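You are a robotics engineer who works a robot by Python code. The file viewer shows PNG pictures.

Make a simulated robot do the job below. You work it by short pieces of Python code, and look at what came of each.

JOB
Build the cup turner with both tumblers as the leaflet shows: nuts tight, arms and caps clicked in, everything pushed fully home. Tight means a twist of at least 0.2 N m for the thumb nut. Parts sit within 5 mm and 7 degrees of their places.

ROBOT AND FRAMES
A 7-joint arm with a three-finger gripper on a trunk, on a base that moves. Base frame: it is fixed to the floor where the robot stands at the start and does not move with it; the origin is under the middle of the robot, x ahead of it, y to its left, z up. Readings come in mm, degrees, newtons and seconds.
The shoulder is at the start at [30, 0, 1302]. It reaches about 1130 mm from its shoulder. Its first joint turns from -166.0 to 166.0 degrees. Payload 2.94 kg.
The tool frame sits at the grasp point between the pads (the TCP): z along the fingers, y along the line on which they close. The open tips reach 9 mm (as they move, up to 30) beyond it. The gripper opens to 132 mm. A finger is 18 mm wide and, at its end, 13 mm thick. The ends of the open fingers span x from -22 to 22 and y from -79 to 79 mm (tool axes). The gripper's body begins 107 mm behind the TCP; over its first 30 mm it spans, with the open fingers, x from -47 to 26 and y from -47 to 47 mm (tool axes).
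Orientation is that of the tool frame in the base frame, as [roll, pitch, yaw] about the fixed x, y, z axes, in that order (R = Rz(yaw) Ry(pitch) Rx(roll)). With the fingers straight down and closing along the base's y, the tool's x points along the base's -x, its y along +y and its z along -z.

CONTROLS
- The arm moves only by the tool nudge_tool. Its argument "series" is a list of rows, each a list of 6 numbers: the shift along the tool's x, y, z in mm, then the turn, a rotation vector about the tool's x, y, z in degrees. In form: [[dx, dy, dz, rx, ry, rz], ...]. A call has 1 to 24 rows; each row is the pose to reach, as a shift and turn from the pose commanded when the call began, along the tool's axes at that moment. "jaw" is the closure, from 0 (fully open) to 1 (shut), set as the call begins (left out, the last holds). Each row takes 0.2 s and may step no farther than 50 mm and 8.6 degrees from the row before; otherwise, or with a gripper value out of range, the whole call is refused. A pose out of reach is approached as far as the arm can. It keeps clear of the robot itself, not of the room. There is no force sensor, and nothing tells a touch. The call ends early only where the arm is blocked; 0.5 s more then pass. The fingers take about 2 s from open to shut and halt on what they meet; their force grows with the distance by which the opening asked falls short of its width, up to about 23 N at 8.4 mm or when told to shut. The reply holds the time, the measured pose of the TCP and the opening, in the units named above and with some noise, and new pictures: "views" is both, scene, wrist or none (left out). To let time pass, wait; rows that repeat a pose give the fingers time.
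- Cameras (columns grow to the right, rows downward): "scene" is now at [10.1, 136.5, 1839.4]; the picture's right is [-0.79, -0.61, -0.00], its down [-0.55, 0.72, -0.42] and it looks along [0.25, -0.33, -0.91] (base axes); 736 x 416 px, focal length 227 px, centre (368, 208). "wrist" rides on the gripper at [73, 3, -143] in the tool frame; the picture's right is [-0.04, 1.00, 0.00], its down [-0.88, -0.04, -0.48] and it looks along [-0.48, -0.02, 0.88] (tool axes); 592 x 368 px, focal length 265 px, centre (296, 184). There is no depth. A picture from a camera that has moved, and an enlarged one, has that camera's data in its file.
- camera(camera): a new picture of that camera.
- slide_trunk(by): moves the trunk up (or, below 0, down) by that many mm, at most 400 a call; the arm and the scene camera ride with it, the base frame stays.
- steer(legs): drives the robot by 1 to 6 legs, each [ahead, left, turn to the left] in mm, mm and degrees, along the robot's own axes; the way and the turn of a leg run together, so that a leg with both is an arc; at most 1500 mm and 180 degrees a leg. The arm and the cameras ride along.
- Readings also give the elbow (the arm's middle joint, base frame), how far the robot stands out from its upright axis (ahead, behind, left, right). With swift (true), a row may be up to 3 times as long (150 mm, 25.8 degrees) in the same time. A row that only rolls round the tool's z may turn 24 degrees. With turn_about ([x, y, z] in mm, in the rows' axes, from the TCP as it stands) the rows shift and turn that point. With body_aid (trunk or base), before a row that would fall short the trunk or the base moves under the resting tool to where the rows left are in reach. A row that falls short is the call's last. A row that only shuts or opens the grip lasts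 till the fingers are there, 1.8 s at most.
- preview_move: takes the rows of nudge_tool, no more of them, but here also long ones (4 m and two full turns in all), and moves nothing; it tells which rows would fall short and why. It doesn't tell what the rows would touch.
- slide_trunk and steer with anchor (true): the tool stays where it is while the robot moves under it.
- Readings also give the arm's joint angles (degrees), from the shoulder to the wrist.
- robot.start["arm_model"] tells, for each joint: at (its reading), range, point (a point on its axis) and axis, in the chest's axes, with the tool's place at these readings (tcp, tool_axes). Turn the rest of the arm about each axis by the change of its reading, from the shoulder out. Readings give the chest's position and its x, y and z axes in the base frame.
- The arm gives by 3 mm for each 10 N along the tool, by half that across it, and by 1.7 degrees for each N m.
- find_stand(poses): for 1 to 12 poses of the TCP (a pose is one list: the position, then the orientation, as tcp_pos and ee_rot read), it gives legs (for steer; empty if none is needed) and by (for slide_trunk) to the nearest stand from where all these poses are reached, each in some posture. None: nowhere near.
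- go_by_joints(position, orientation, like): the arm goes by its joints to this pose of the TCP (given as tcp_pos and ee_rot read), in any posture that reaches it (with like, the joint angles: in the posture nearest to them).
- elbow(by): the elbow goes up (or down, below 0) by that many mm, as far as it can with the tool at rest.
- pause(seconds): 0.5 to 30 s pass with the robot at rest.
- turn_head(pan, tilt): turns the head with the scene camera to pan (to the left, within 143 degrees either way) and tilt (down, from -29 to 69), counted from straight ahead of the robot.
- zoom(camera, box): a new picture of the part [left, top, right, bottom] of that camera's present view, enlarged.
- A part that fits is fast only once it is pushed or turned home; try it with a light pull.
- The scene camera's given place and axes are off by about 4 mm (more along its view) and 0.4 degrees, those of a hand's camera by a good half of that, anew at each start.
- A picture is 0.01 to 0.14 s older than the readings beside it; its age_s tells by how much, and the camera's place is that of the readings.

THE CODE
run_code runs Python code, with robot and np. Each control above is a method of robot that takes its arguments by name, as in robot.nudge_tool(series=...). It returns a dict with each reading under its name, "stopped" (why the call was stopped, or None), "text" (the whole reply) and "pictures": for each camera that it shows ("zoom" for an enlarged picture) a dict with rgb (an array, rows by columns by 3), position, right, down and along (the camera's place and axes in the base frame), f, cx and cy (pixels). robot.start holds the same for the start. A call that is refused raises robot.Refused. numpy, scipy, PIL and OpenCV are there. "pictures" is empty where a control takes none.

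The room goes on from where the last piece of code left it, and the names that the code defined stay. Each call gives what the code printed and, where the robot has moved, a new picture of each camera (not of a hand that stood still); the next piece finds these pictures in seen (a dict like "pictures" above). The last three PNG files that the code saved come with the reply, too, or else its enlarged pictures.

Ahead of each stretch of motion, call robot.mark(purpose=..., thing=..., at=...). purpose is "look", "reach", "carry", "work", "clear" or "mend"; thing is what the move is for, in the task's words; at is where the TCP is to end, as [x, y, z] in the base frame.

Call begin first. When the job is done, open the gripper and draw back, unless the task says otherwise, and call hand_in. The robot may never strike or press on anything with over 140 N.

Request:
begin()

```text
The code runs in /workdir/runs/start0.
time: 0.0
tcp_pos: [175.7, -488.7, 1080.6]
ee_rot: [179.9, -0.2, 179.9]
opening: 132.0
joint angles: [73.6, 13.7, 27.2, 103.3, 0.0, 35.7, -73.6]
elbow: [95.6, -219.0, 1659.3]
trunk travel left (down, up): [-366.0, 174.0]
robot x, y, heading: [1.7, 0.0, -0.2]
stands out: [270.0, 270.0, 270.0, 577.0]
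chest position: [2.3, -3.9, 1301.2]
chest axes: [[1.0, 0.0, -0.0016], [0.0, 1.0, 0.0028], [0.0016, -0.0028, 1.0]]
head pan, tilt: [-52.4, 65.2]
at 0 s; pictures: scene, wrist
```

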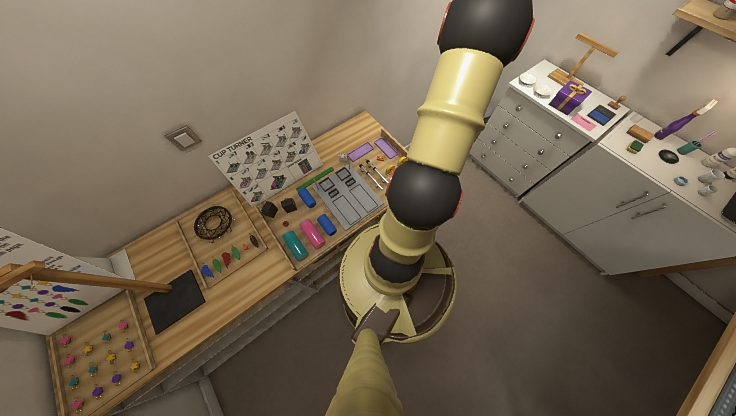

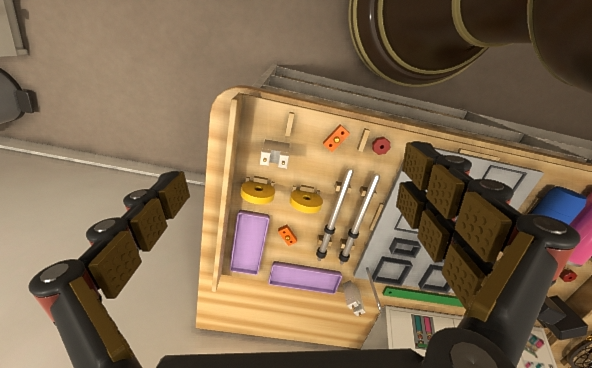

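```python
import numpy as np, cv2
from PIL import Image
print(robot.start.keys())
print(robot.start['text'] if 'text' in robot.start else '')
print(robot.start['arm_model'])
def save(p,name,scale=1):
    im=Image.fromarray(np.array(p['rgb']).astype(np.uint8))
    if scale!=1: im=im.resize((int(im.width*scale),int(im.height*scale)),Image.LANCZOS)
    im.save(name)
for k,p in robot.start['pictures'].items():
    print(k,{a:b for a,b in p.items() if a!='rgb'})
r=robot.zoom(camera='scene',box=[200,105,330,210])
print(r['text']); p=r['pictures']['zoom']; print(p['rgb'].shape); save(p,'z1.png')
r=robot.zoom(camera='scene',box=[250,130,420,280])
p=r['pictures']['zoom']; print(p['rgb'].shape); save(p,'z2.png')
r=robot.zoom(camera='wrist',box=[200,90,420,320])
p=r['pictures']['zoom']; print(p['rgb'].shape); save(p,'z3.png')
```

```text
dict_keys(['stopped', 'text', 'time', 'tcp_pos', 'ee_rot', 'opening', 'joint angles', 'elbow', 'trunk travel left (down, up)', 'robot x, y, heading', 'stands out', 'chest position', 'chest axes', 'head pan, tilt', 'pictures', 'arm_model'])
time: 0.0
tcp_pos: [175.7, -488.7, 1080.6]
ee_rot: [179.9, -0.2, 179.9]
opening: 132.0
joint angles: [73.6, 13.7, 27.2, 103.3, 0.0, 35.7, -73.6]
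elbow: [95.6, -219.0, 1659.3]
trunk travel left (down, up): [-366.0, 174.0]
robot x, y, heading: [1.7, 0.0, -0.2]
stands out: [270.0, 270.0, 270.0, 577.0]
chest position: [2.3, -3.9, 1301.2]
chest axes: [[1.0, 0.0, -0.0016], [0.0, 1.0, 0.0028], [0.0016, -0.0028, 1.0]]
head pan, tilt: [-52.4, 65.2]
{'at': [73.58, 13.72, 27.16, 103.33, 0.0, 35.68, -73.58], 'range': [[-164.0, 164.0], [-84.0, 118.0], [-26.0, 95.0], [2.0, 147.0], [-164.0, 164.0], [-115.0, 115.0], [-172.0, 172.0]], 'point': [[28.2, 3.2, -176.9], [27.9, 3.7, 1.1], [42.6, -46.6, 218.5], [92.6, -216.7, 360.9], [124.1, -323.4, 278.4], [170.9, -481.5, 51.2], [171.0, -481.8, -18.8]], 'axis': [[0.0016, -0.0028, -1.0], [0.9592, 0.2827, 0.0007], [0.9592, 0.2827, 0.0007], [0.9592, 0.2827, 0.0007], [0.1666, -0.5632, -0.8093], [0.9592, 0.2827, 0.0008], [0.0022, -0.0047, -1.0]], 'slides': [False, False, False, False, False, False, False], 'tcp': [171.5, -482.7, -216.8], 'tool_axes': [[-1.0, 0.0, -0.0022], [0.0, 1.0, -0.0047], [0.0022, -0.0047, -1.0]]}
scene {'position': array([  10.1,  136.5, 1839.4]), 'right': array([-7.922e-01, -6.103e-01, -5.000e-04]), 'down': array([-0.5548,  0.7205, -0.416 ]), 'along': array([ 0.2543, -0.3293, -0.9093]), 'f': 227.0, 'cx': 368.0, 'cy': 208.0, 'age_s': 0.031}
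wrist {'position': array([ 101.9, -487.3, 1222.4]), 'right': array([0.0437, 0.9991, 0.0012]), 'down': array([ 0.879 , -0.039 ,  0.4753]), 'along': array([ 0.4749, -0.0197, -0.8798]), 'f': 265.2, 'cx': 296.0, 'cy': 184.0, 'age_s': 0.014}
3.96 times; it has an f, cx and cy of its own
(416, 736, 3)
(416, 736, 3)
(368, 592, 3)
at 0 s; pictures: z1.png, z2.png, z3.png
```

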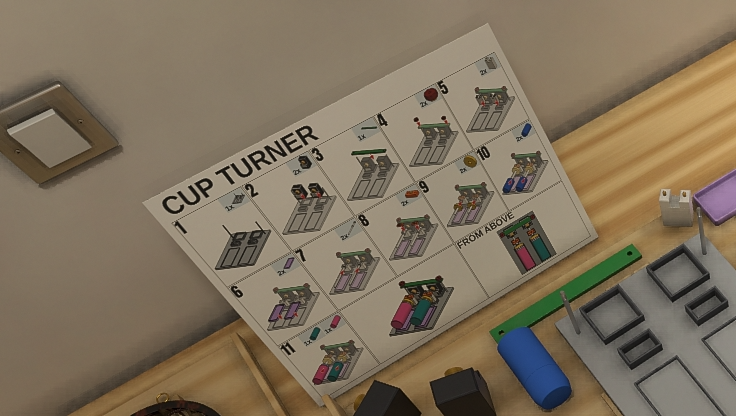

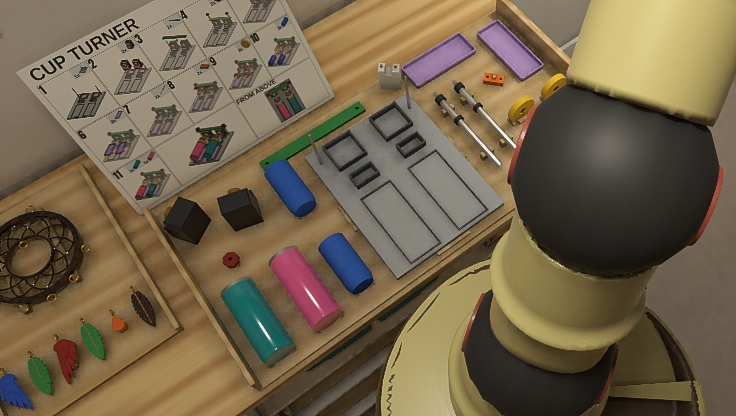

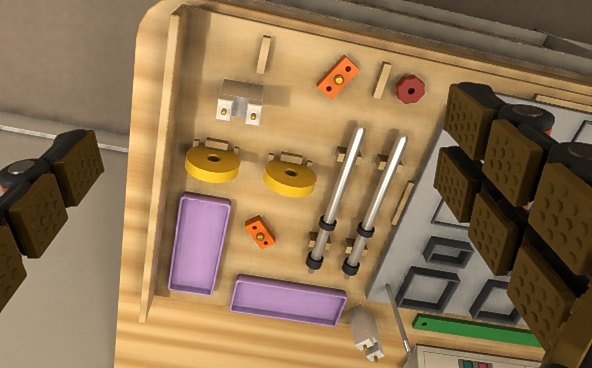

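```python
def zoom(cam,box):
    r=robot.zoom(camera=cam,box=list(box)); return r['pictures']['zoom']
def pix2ray(p,u,v):
    d=np.array(p['along'])+np.array(p['right'])*(u-p['cx'])/p['f']+np.array(p['down'])*(v-p['cy'])/p['f']
    return d/np.linalg.norm(d)
def pix2z(p,u,v,z):
    d=pix2ray(p,u,v); o=np.array(p['position']); return o+d*(z-o[2])/d[2]
def proj(p,X):
    X=np.asarray(X,float)-np.array(p['position'])
    z=X@np.array(p['along'])
    return np.stack([p['cx']+p['f']*(X@np.array(p['right']))/z, p['cy']+p['f']*(X@np.array(p['down']))/z],-1)
for i,b in enumerate([[205,135,275,175],[255,108,325,148],[230,165,300,205]]):
    p=zoom('scene',b); print({a:b for a,b in p.items() if a!='rgb'}); save(p,f'z{i}.png',2)
```

```text
{'position': array([  10.1,  136.5, 1839.4]), 'right': array([-7.922e-01, -6.103e-01, -5.000e-04]), 'down': array([-0.5548,  0.7205, -0.416 ]), 'along': array([ 0.2543, -0.3293, -0.9093]), 'f': 2360.8, 'cx': 1699.2, 'cy': 759.2, 'age_s': 0.031}
{'position': array([  10.1,  136.5, 1839.4]), 'right': array([-7.922e-01, -6.103e-01, -5.000e-04]), 'down': array([-0.5548,  0.7205, -0.416 ]), 'along': array([ 0.2543, -0.3293, -0.9093]), 'f': 2360.8, 'cx': 1179.2, 'cy': 1040.0, 'age_s': 0.031}
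{'position': array([  10.1,  136.5, 1839.4]), 'right': array([-7.922e-01, -6.103e-01, -5.000e-04]), 'down': array([-0.5548,  0.7205, -0.416 ]), 'along': array([ 0.2543, -0.3293, -0.9093]), 'f': 2360.8, 'cx': 1439.2, 'cy': 447.2, 'age_s': 0.031}
at 0 s; pictures: z0.png, z1.png, z2.png
```

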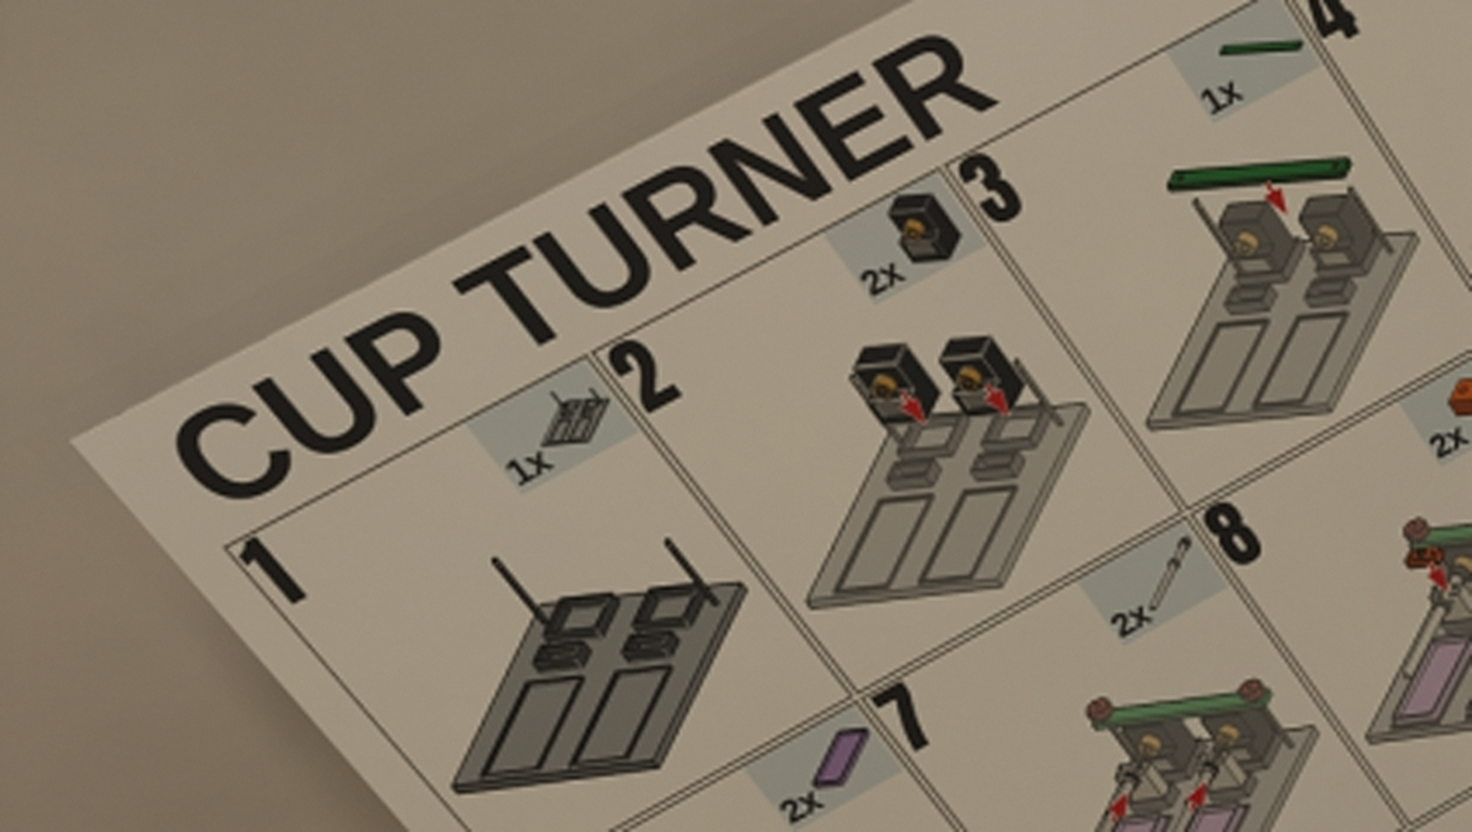

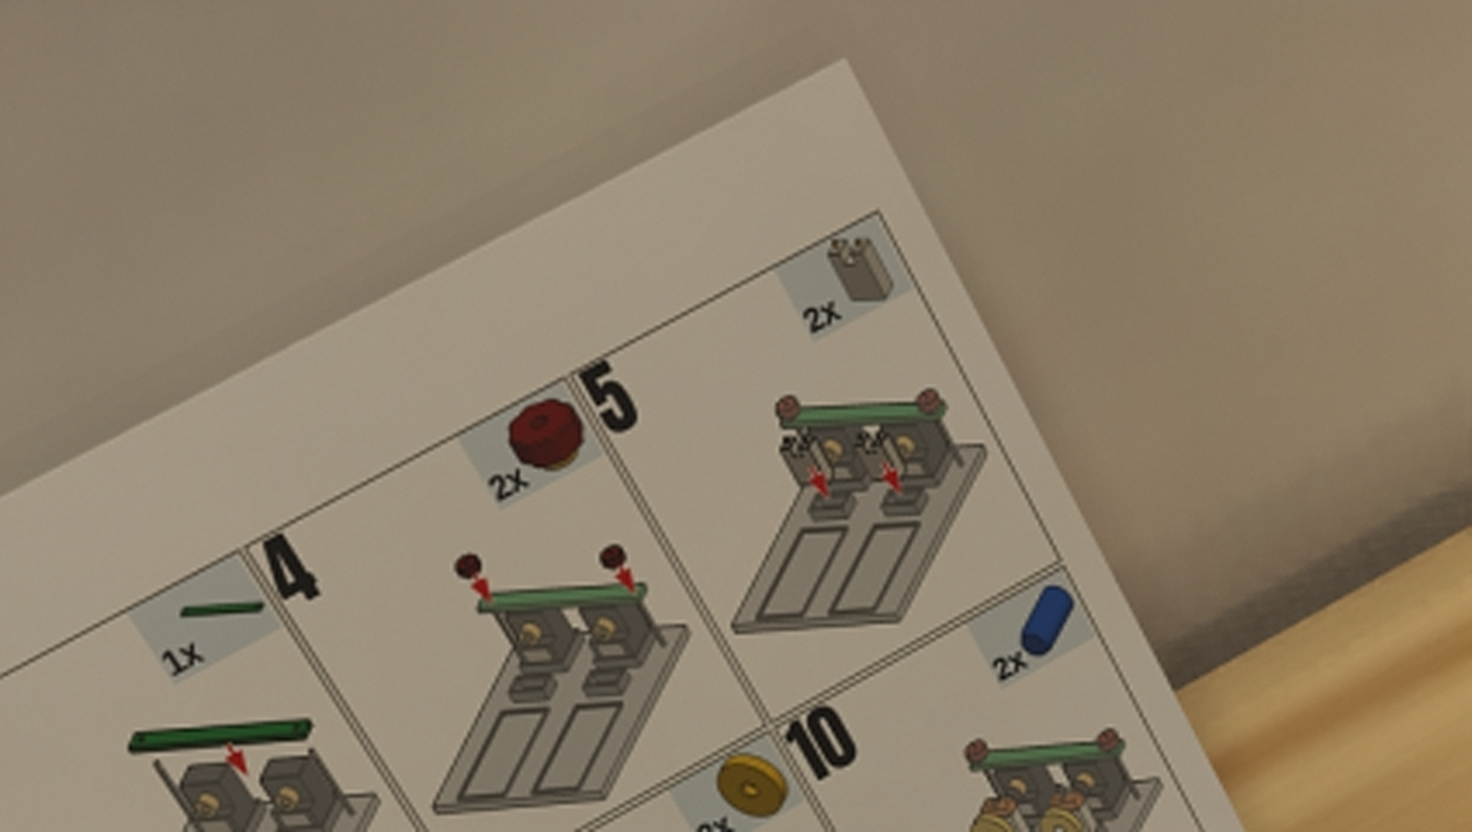

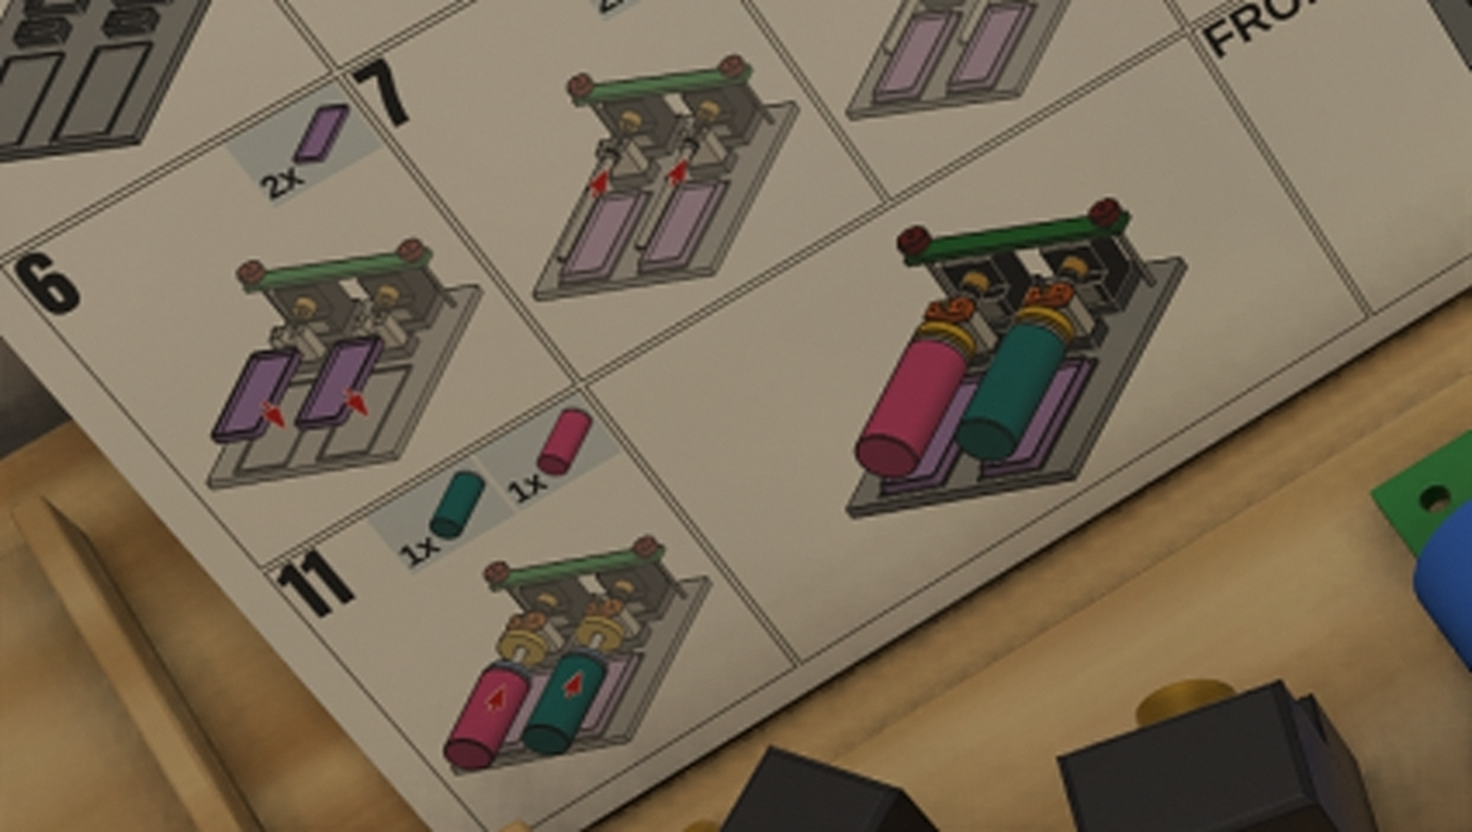

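```python
for i,b in enumerate([[262,135,322,175],[255,180,335,230],[270,215,350,270]]):
    p=zoom('scene',b); save(p,f'z{i}.png',2)
```

```text
at 0 s; pictures: z0.png, z1.png, z2.png
```

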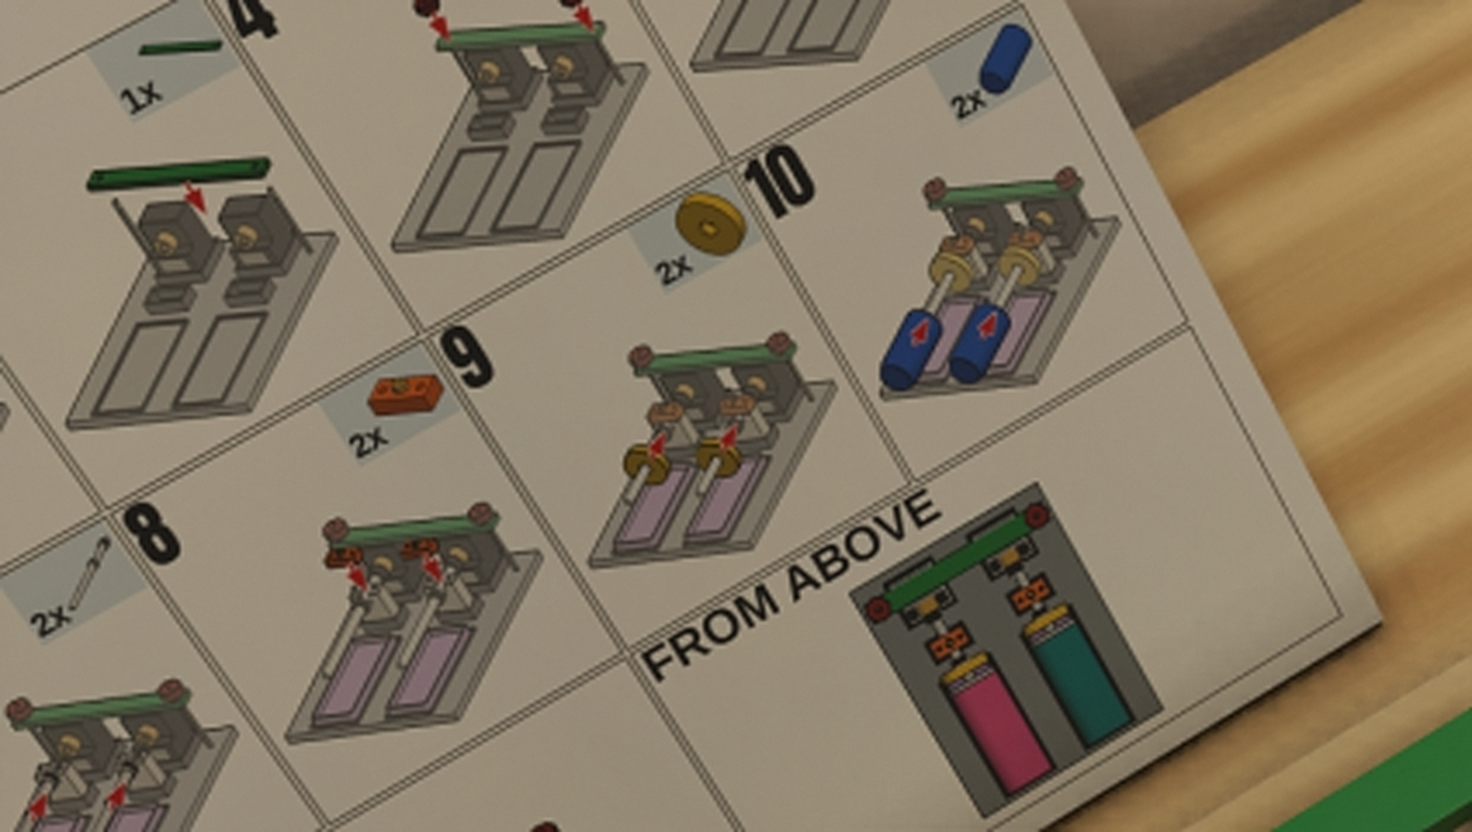

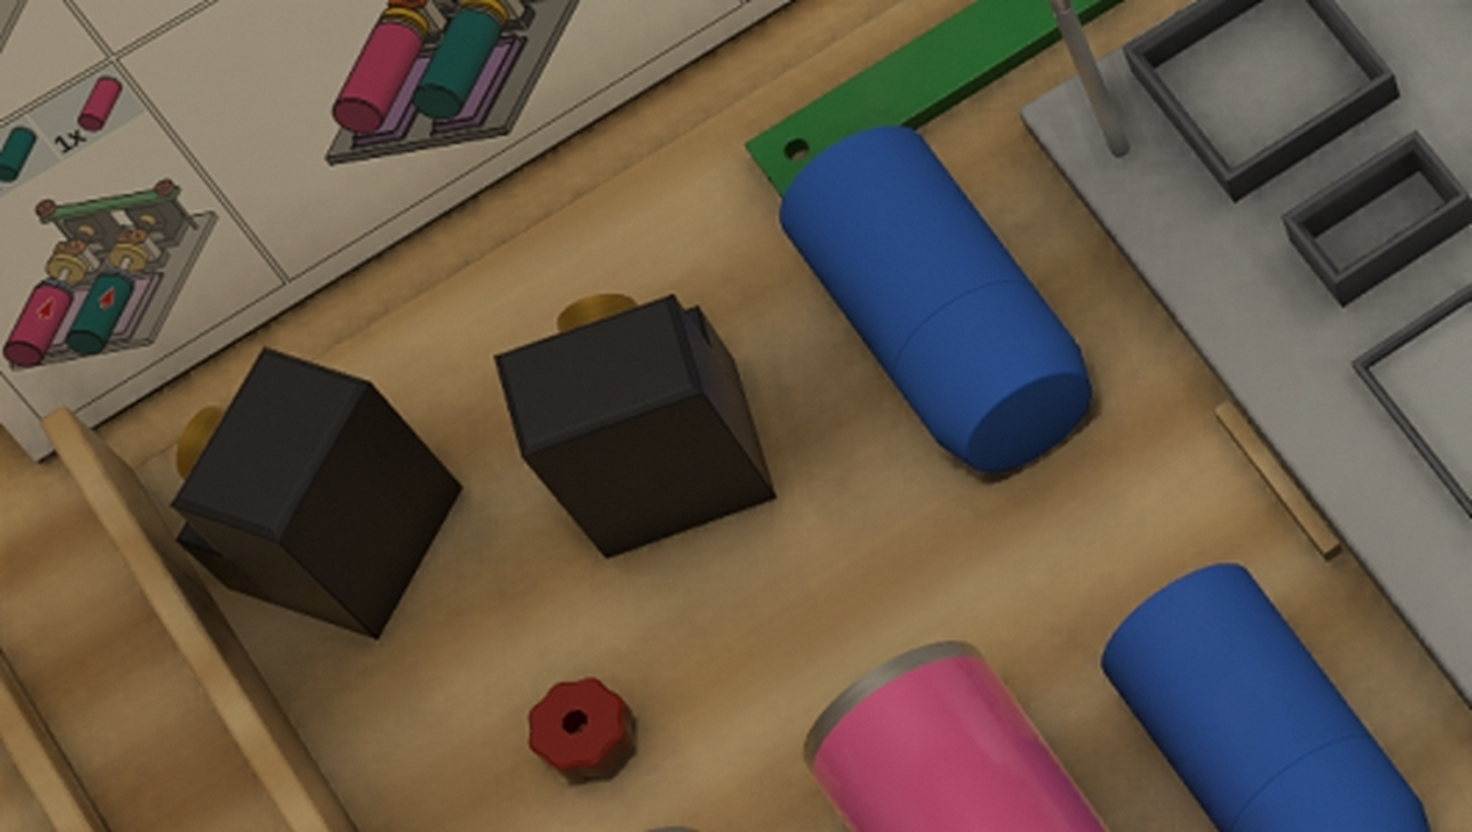

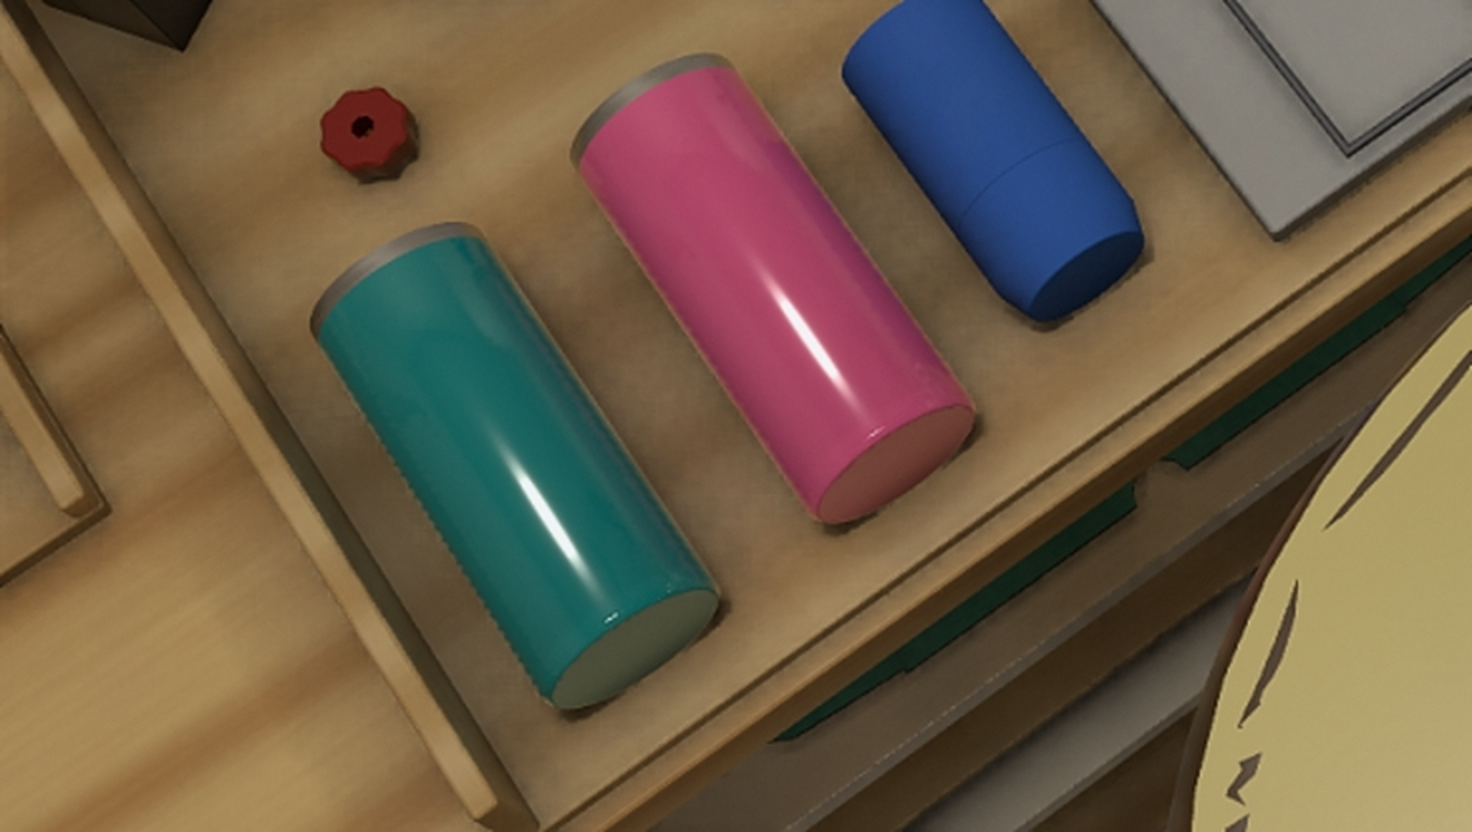

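```python
S0=zoom('scene',[305,135,405,195]); save(S0,'z0.png',2)
W0=zoom('wrist',[215,95,405,215]); save(W0,'z1.png',2.4)
W1=zoom('wrist',[215,200,425,325]); save(W1,'z2.png',2.4)
```

```text
at 0 s; pictures: z0.png, z1.png, z2.png
```

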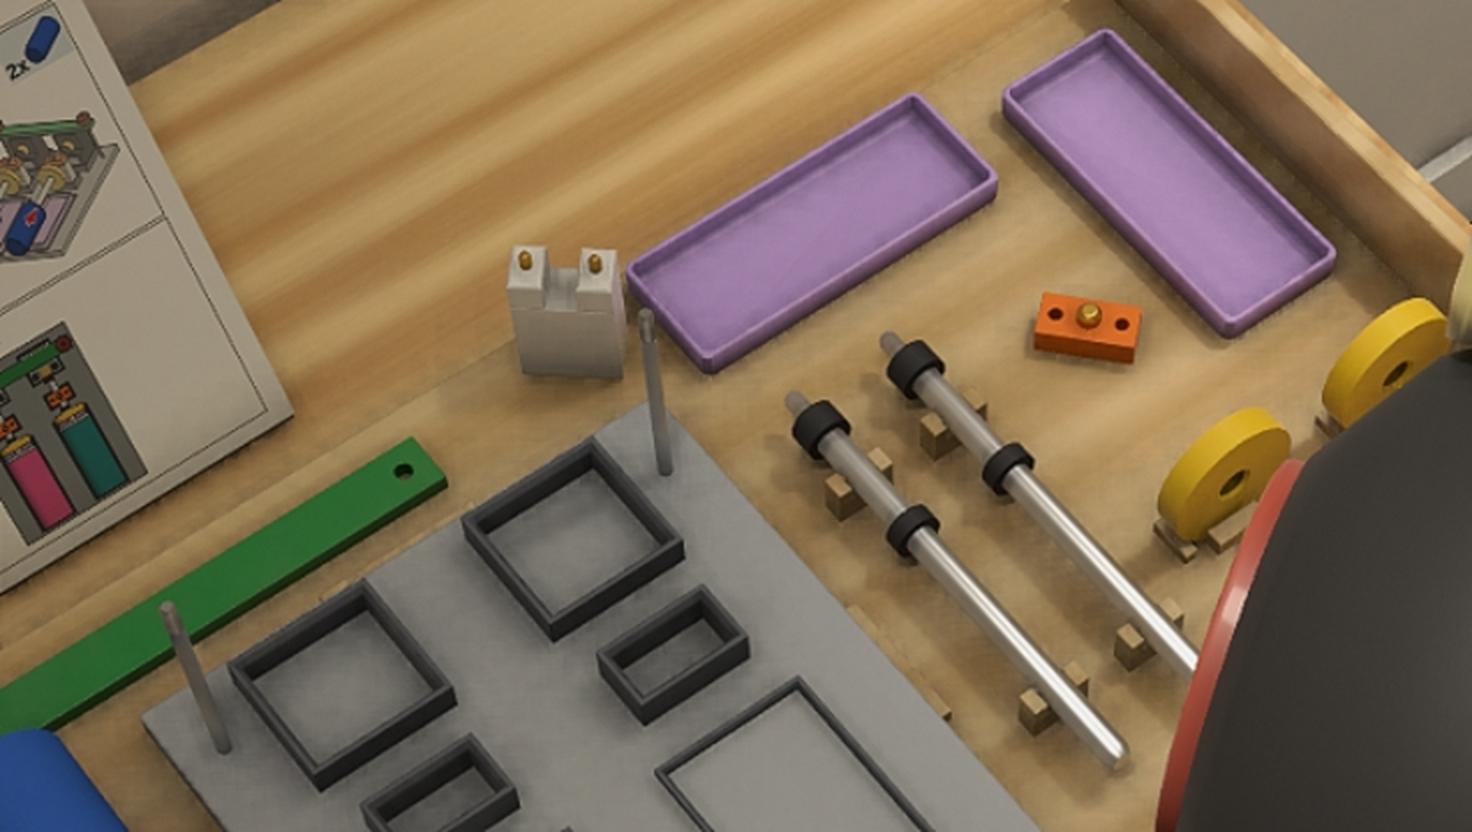

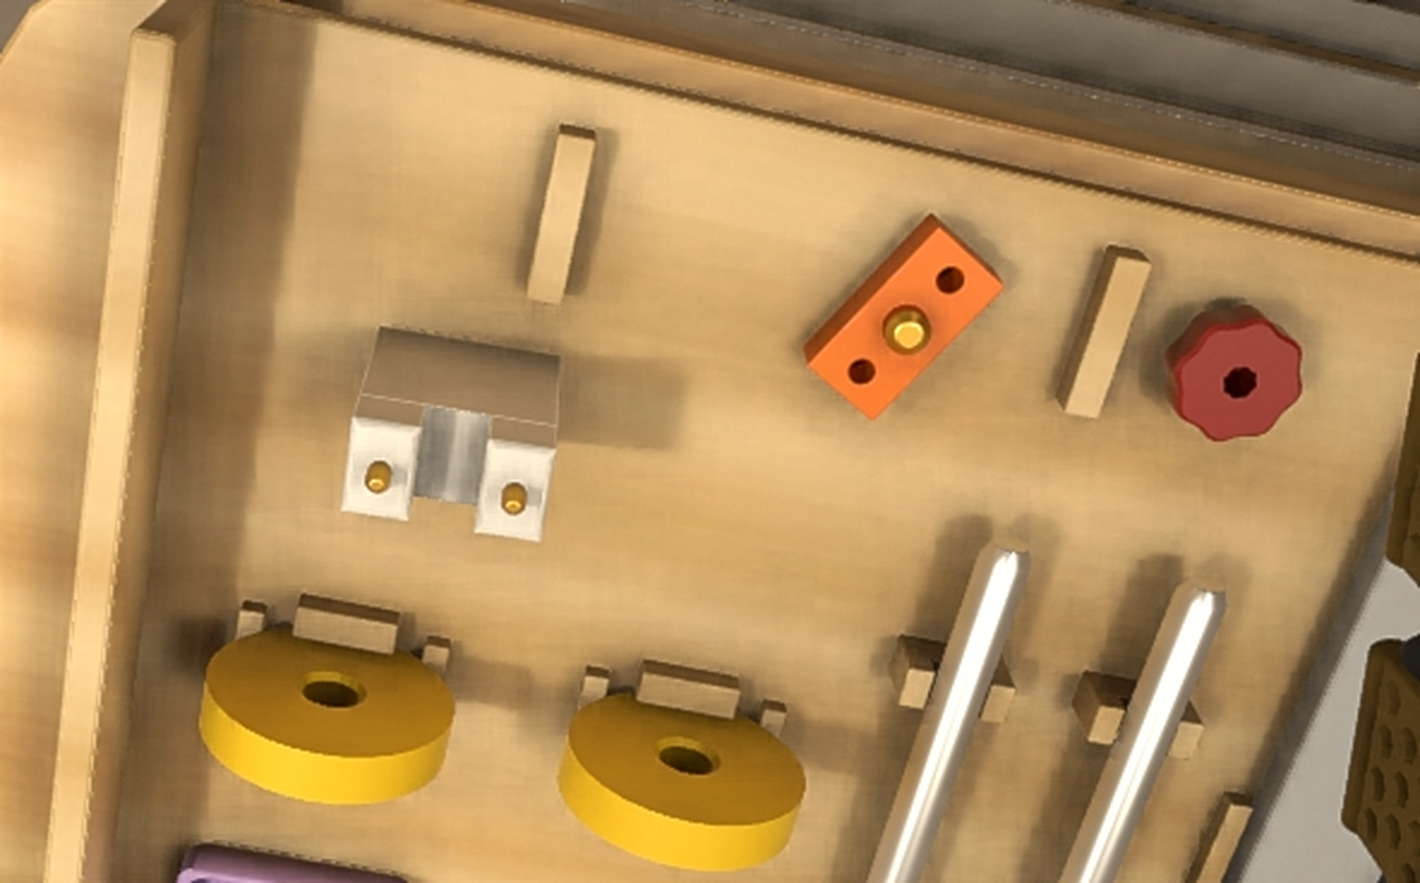

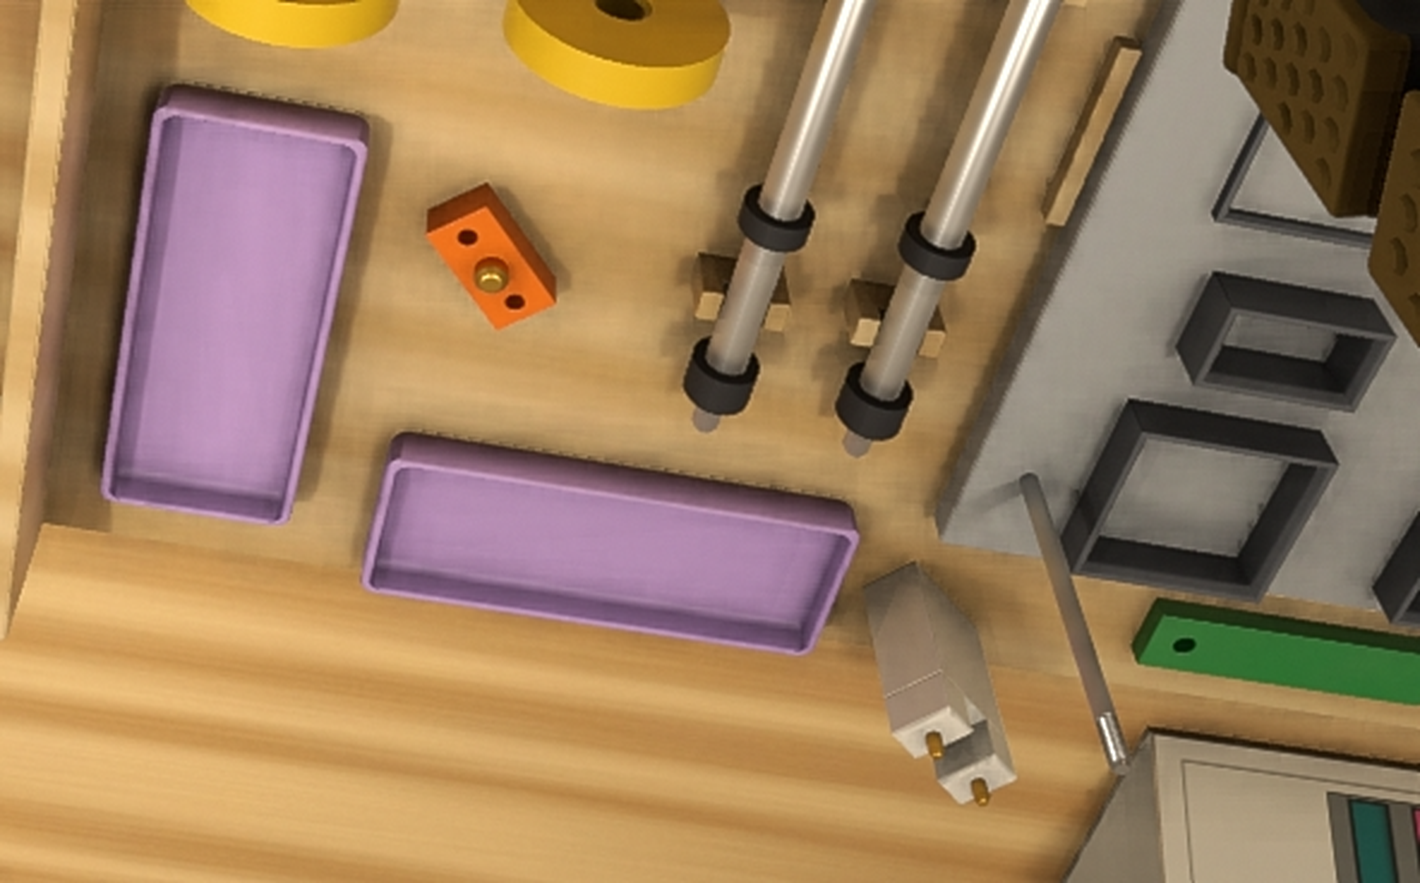

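```python
np.set_printoptions(precision=1,suppress=True,linewidth=150)
def tri(obs):
    A=np.zeros((3,3));b=np.zeros(3);L=[]
    for p,u,v in obs:
        d=pix2ray(p,u,v);o=np.array(p['position']);M=np.eye(3)-np.outer(d,d);A+=M;b+=M@o;L.append((M,o))
    X=np.linalg.solve(A,b)
    return X,[round(float(np.linalg.norm(M@(X-o))),1) for M,o in L]
pts={'barhole':((403,471),(1184,645)),'capbrass':((1089,314),(491,277)),'studtop':((646,314),(1119,768)),'studbase':((665,472),(1028,480)),
'pin1':((524,256),(981,798)),'pin2':((595,260),(936,752)),'tip1':((793,397),(855,452)),'tip2':((887,337),(704,428)),
'trayA':((915,95),(364,587)),'trayB':((1108,30),(104,497)),'pockcorner':((592,436),(1066,570))}
for k,(a,b) in pts.items():
    print(k,*tri([(S0,a[0]/2,a[1]/2),(W1,b[0]/2.4,b[1]/2.4)]))
```

```text
barhole [ 598.4 -298.1  817.7] [4.4, 4.4]
capbrass [ 427.8 -515.1  826.2] [4.1, 4.1]
studtop [ 514.1 -357.4  922.2] [4.3, 4.3]
studbase [ 515.  -357.1  823.5] [4.7, 4.7]
pin1 [ 594.6 -376.2  873.1] [4.2, 4.2]
pin2 [ 571.8 -391.1  873.8] [4.4, 4.4]
tip1 [ 494.4 -411.2  830.2] [4.7, 4.7]
tip2 [ 482.6 -455.6  830.7] [4.7, 4.7]
trayA [ 548.9 -561.1  826.7] [4.8, 4.8]
trayB [ 505.  -635.2  828.7] [4.6, 4.6]
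pockcorner [ 541.1 -346.5  835.8] [4.2, 4.2]
at 0 s; pictures: none, as the robot has not moved
```

```python
def ortho(p,z,xr,yr,s=2.0,grid=50,img=None):
    # picture: up = +x, left = +y
    H=int((xr[1]-xr[0])*s);W=int((yr[1]-yr[0])*s)
    xs=xr[1]-(np.arange(H)+.5)/s; ys=yr[1]-(np.arange(W)+.5)/s
    X,Y=np.meshgrid(xs,ys,indexing='ij')
    P=np.stack([X,Y,np.full_like(X,z)],-1)
    uv=proj(p,P)-0.5
    im=cv2.remap(np.array(p['rgb']).astype(np.uint8),uv[...,0].astype(np.float32),uv[...,1].astype(np.float32),cv2.INTER_CUBIC)
    if grid:
        ov=im.copy()
        for x in range(int(np.ceil(xr[0]/grid))*grid,int(xr[1])+1,grid):
            r=int((xr[1]-x)*s); cv2.line(ov,(0,r),(W,r),(255,255,255),1); cv2.putText(im,str(x),(2,r-2),0,0.45,(255,255,0),1);cv2.putText(ov,str(x),(2,r-2),0,0.45,(255,255,0),1)
        for y in range(int(np.ceil(yr[0]/grid))*grid,int(yr[1])+1,grid):
            c=int((yr[1]-y)*s); cv2.line(ov,(c,0),(c,H),(255,255,255),1); cv2.putText(im,str(y),(c+2,12),0,0.45,(255,255,0),1);cv2.putText(ov,str(y),(c+2,12),0,0.45,(255,255,0),1)
        im=cv2.addWeighted(im,0.7,ov,0.3,0)
    return im
SA=zoom('scene',[235,125,435,280])
Image.fromarray(ortho(SA,812,(180,760),(-720,320),1.5)).save('z0.png')
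WA=zoom('wrist',[190,70,590,368])
Image.fromarray(ortho(WA,812,(150,700),(-720,-100),1.8)).save('z1.png')
```

```text
at 0 s; pictures: z0.png, z1.png
```

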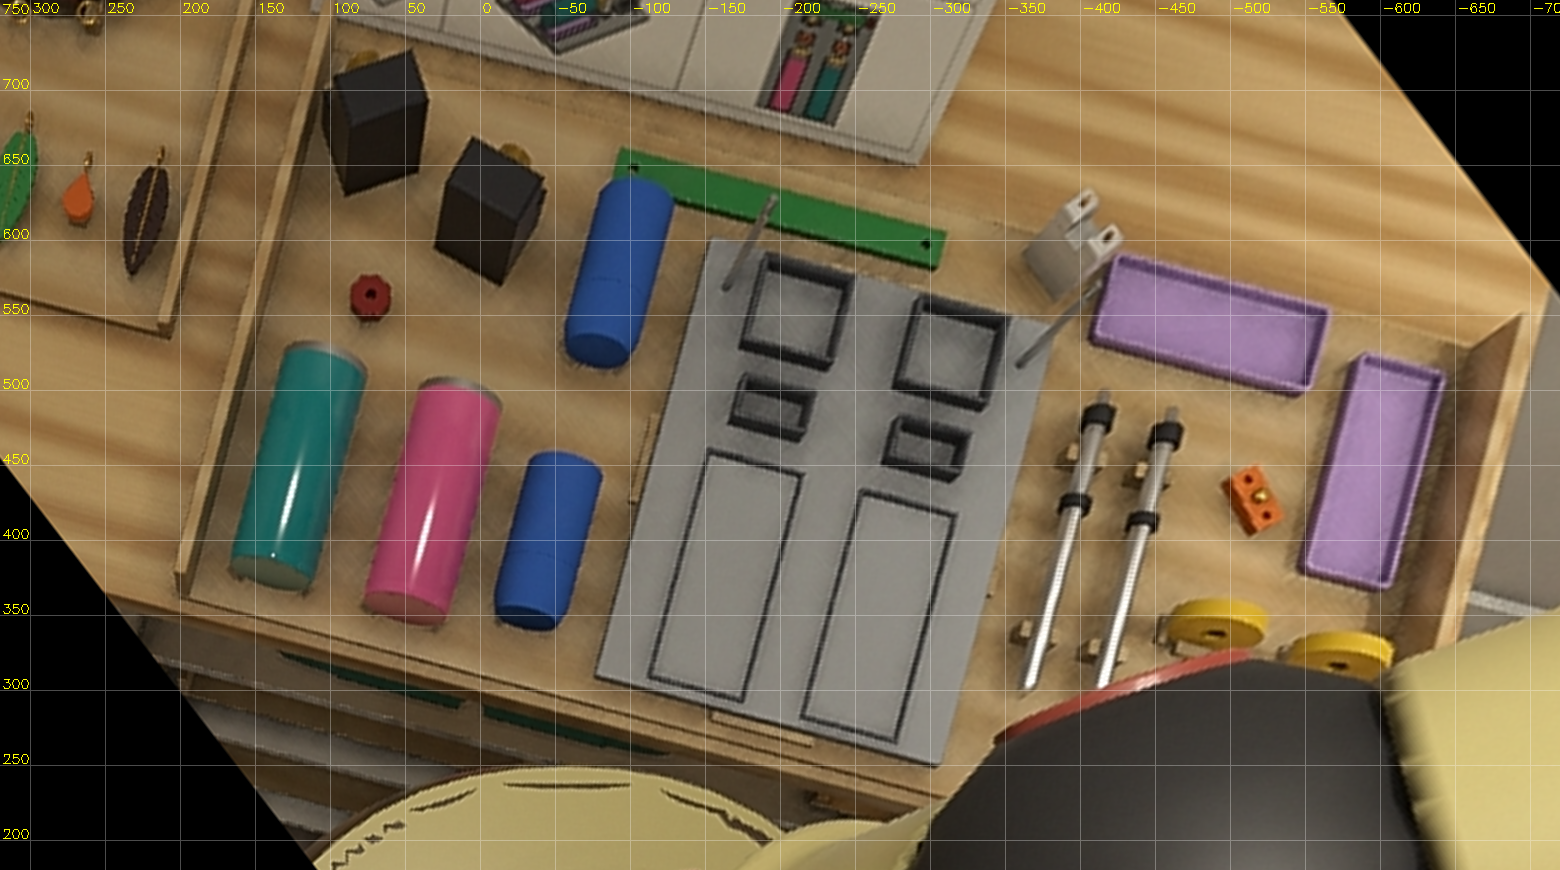

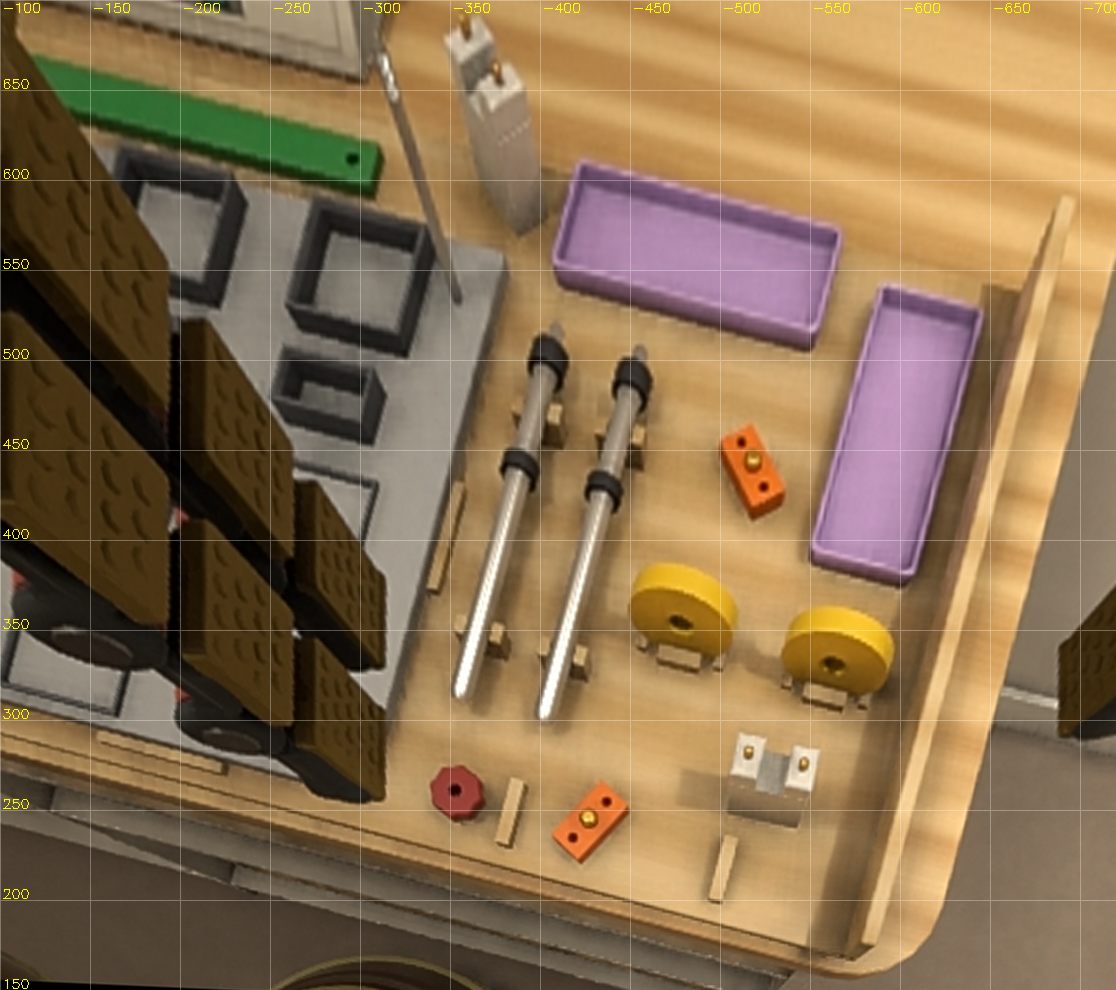

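```python
from scipy.spatial.transform import Rotation as Rot
np.set_printoptions(precision=2,suppress=True,linewidth=170)
r=robot.camera(camera='wrist'); print(r.keys()); print(r['text'])
for i in range(5):
    r=robot.camera(camera='wrist'); p=r['pictures']['wrist']; print(p['position'],np.array(p['along'])*100,np.array(p['right'])*100,p['age_s'])
for i in range(3):
    r=robot.camera(camera='scene'); p=r['pictures']['scene']; print(p['position'],np.array(p['along'])*100,np.array(p['right'])*100,p['age_s'])
r=robot.preview_move(series=[[0,0,10,0,0,0]]); print(r)
for pose in [[210,-95,880],[190,-200,880],[660,70,880],[620,-200,820],[250,-530,860],[440,-590,820],[570,-165,930]]:
    for yaw in [165.5,-14.5,75.5,-104.5]:
        r=robot.find_stand(poses=[pose+[180,0,yaw]]); print(pose,yaw,r['text'])
```

```text
dict_keys(['stopped', 'text', 'taken', 'pictures'])
taken
[ 101.9 -487.3 1222.4] [ 47.49  -1.97 -87.98] [ 4.37 99.91  0.12] 0.014
[ 101.9 -487.3 1222.4] [ 47.49  -1.97 -87.98] [ 4.37 99.91  0.12] 0.014
[ 101.9 -487.3 1222.4] [ 47.49  -1.97 -87.98] [ 4.37 99.91  0.12] 0.014
[ 101.9 -487.3 1222.4] [ 47.49  -1.97 -87.98] [ 4.37 99.91  0.12] 0.014
[ 101.9 -487.3 1222.4] [ 47.49  -1.97 -87.98] [ 4.37 99.91  0.12] 0.014
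[  10.1  136.5 1839.4] [ 25.43 -32.93 -90.93] [-79.22 -61.03  -0.05] 0.031
[  10.1  136.5 1839.4] [ 25.43 -32.93 -90.93] [-79.22 -61.03  -0.05] 0.031
[  10.1  136.5 1839.4] [ 25.43 -32.93 -90.93] [-79.22 -61.03  -0.05] 0.031
{'stopped': None, 'text': 'every row is in reach', 'every row is in reach': '', 'pictures': {}}
[210, -95, 880] 165.5 legs: [[-75.0, 0.0, 0.0]]
by: 0.0
[210, -95, 880] -14.5 legs: []
by: 100.0
[210, -95, 880] 75.5 legs: [[-75.0, 0.0, 0.0]]
by: 0.0
[210, -95, 880] -104.5 legs: [[-75.0, 0.0, 0.0]]
by: 0.0
[190, -200, 880] 165.5 legs: []
by: 0.0
[190, -200, 880] -14.5 legs: []
by: 0.0
[190, -200, 880] 75.5 legs: []
by: 0.0
[190, -200, 880] -104.5 legs: []
by: 0.0
[660, 70, 880] 165.5 legs: []
by: 0.0
[660, 70, 880] -14.5 legs: []
by: 0.0
[660, 70, 880] 75.5 legs: []
by: 0.0
[660, 70, 880] -104.5 legs: []
by: 0.0
[620, -200, 820] 165.5 legs: []
by: 0.0
[620, -200, 820] -14.5 legs: [[0.0, 75.0, 0.0]]
by: 0.0
[620, -200, 820] 75.5 legs: []
by: 0.0
[620, -200, 820] -104.5 legs: []
by: 0.0
[250, -530, 860] 165.5 legs: []
by: 0.0
[250, -530, 860] -14.5 legs: []
by: 0.0
[250, -530, 860] 75.5 legs: []
by: 0.0
[250, -530, 860] -104.5 legs: []
by: 0.0
[440, -590, 820] 165.5 legs: [[0.0, -75.0, 0.0]]
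by: 0.0
[440, -590, 820] -14.5 legs: [[0.0, -75.0, 0.0]]
by: 0.0
[440, -590, 820] 75.5 legs: [[0.0, -75.0, 0.0]]
by: 0.0
[440, -590, 820] -104.5 legs: [[0.0, -75.0, 0.0]]
by: 0.0
[570, -165, 930] 165.5 legs: []
by: 0.0
[570, -165, 930] -14.5 legs: [[0.0, 75.0, 0.0]]
by: 0.0
[570, -165, 930] 75.5 legs: []
by: 0.0
[570, -165, 930] -104.5 legs: []
by: 0.0
at 0 s; pictures: scene, wrist
```

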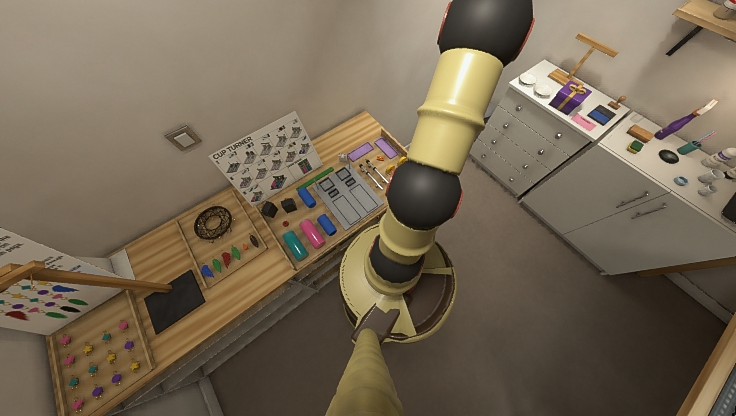

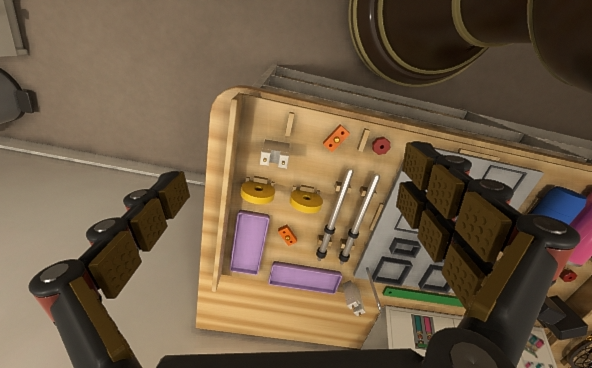

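```python
AM=robot.start['arm_model']
def Rof(e): return Rot.from_euler('xyz',e,degrees=True).as_matrix()
def eul(R): return Rot.from_matrix(R).as_euler('xyz',degrees=True)
def fk(q,chest=None,all_=False):
    R=np.eye(3);t=np.zeros(3);P=[]
    for i in range(7):
        a=np.array(AM['axis'][i]);a=a/np.linalg.norm(a);p=np.array(AM['point'][i])
        P.append(R@p+t)
        Ri=Rot.from_rotvec(a*np.radians(q[i]-AM['at'][i])).as_matrix()
        t=R@(p-Ri@p)+t; R=R@Ri
    pos=R@np.array(AM['tcp'])+t; Rt=R@np.array(AM['tool_axes']).T
    c=np.array(robot.start['chest position']) if chest is None else np.array(chest); C=np.array(robot.start['chest axes']).T
    if all_: return C@pos+c,C@Rt,[C@p+c for p in P]
    return C@pos+c,C@Rt
print(fk(robot.start['joint angles']))
p0=np.array(robot.start['tcp_pos']);R0=Rof(robot.start['ee_rot'])
w=robot.start['pictures']['wrist']
print('cam in tool',R0.T@(w['position']-p0),R0.T@w['right'],R0.T@w['down'],R0.T@w['along'])
def Rdown(yaw): return Rof([180,0,yaw])
def rel(p0,R0,p,R): return list(R0.T@(np.array(p)-p0))+list(np.degrees(Rot.from_matrix(R0.T@R).as_rotvec()))
for pose in [[210,-95,880],[230,-100,880],[190,-200,880],[660,70,880],[620,-200,820],[250,-530,860],[440,-590,820],[570,-165,930],[570,-165,1000],[660,70,1000]]:
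    r=robot.preview_move(series=[rel(p0,R0,[400,-300,1000],Rdown(165.5)),rel(p0,R0,pose,Rdown(165.5))]); print(pose,r['text'])
F0=zoom('wrist',[90,150,230,240]);save(F0,'z0.png',2)
F1=zoom('wrist',[370,130,530,260]);save(F1,'z1.png',2)
```

```text
(array([ 173.28, -486.02, 1082.78]), array([[-1., -0.,  0.],
       [ 0.,  1., -0.],
       [-0., -0., -1.]]))
cam in tool [  74.3     1.52 -141.54] [-0.04  1.    0.  ] [-0.88 -0.04 -0.48] [-0.48 -0.02  0.88]
[210, -95, 880] would fall short: row 2 (row 2: the arm would meet the robot's body; short by 50.0 mm and 0.0 degrees; the last pose is in reach with the trunk moved by -150.0 mm; with body_aid the robot looks for a place from which the rows are in reach)
[230, -100, 880] would fall short: row 2 (row 2: the arm would meet the robot's body; short by 29.0 mm and 0.0 degrees; the last pose is in reach with the trunk moved by -150.0 mm; with body_aid the robot looks for a place from which the rows are in reach)
[190, -200, 880] every row is in reach
[660, 70, 880] every row is in reach
[620, -200, 820] every row is in reach
[250, -530, 860] every row is in reach
[440, -590, 820] every row is in reach
[570, -165, 930] every row is in reach
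[570, -165, 1000] every row is in reach
[660, 70, 1000] every row is in reach
at 0 s; pictures: scene, wrist, z0.png, z1.png
```

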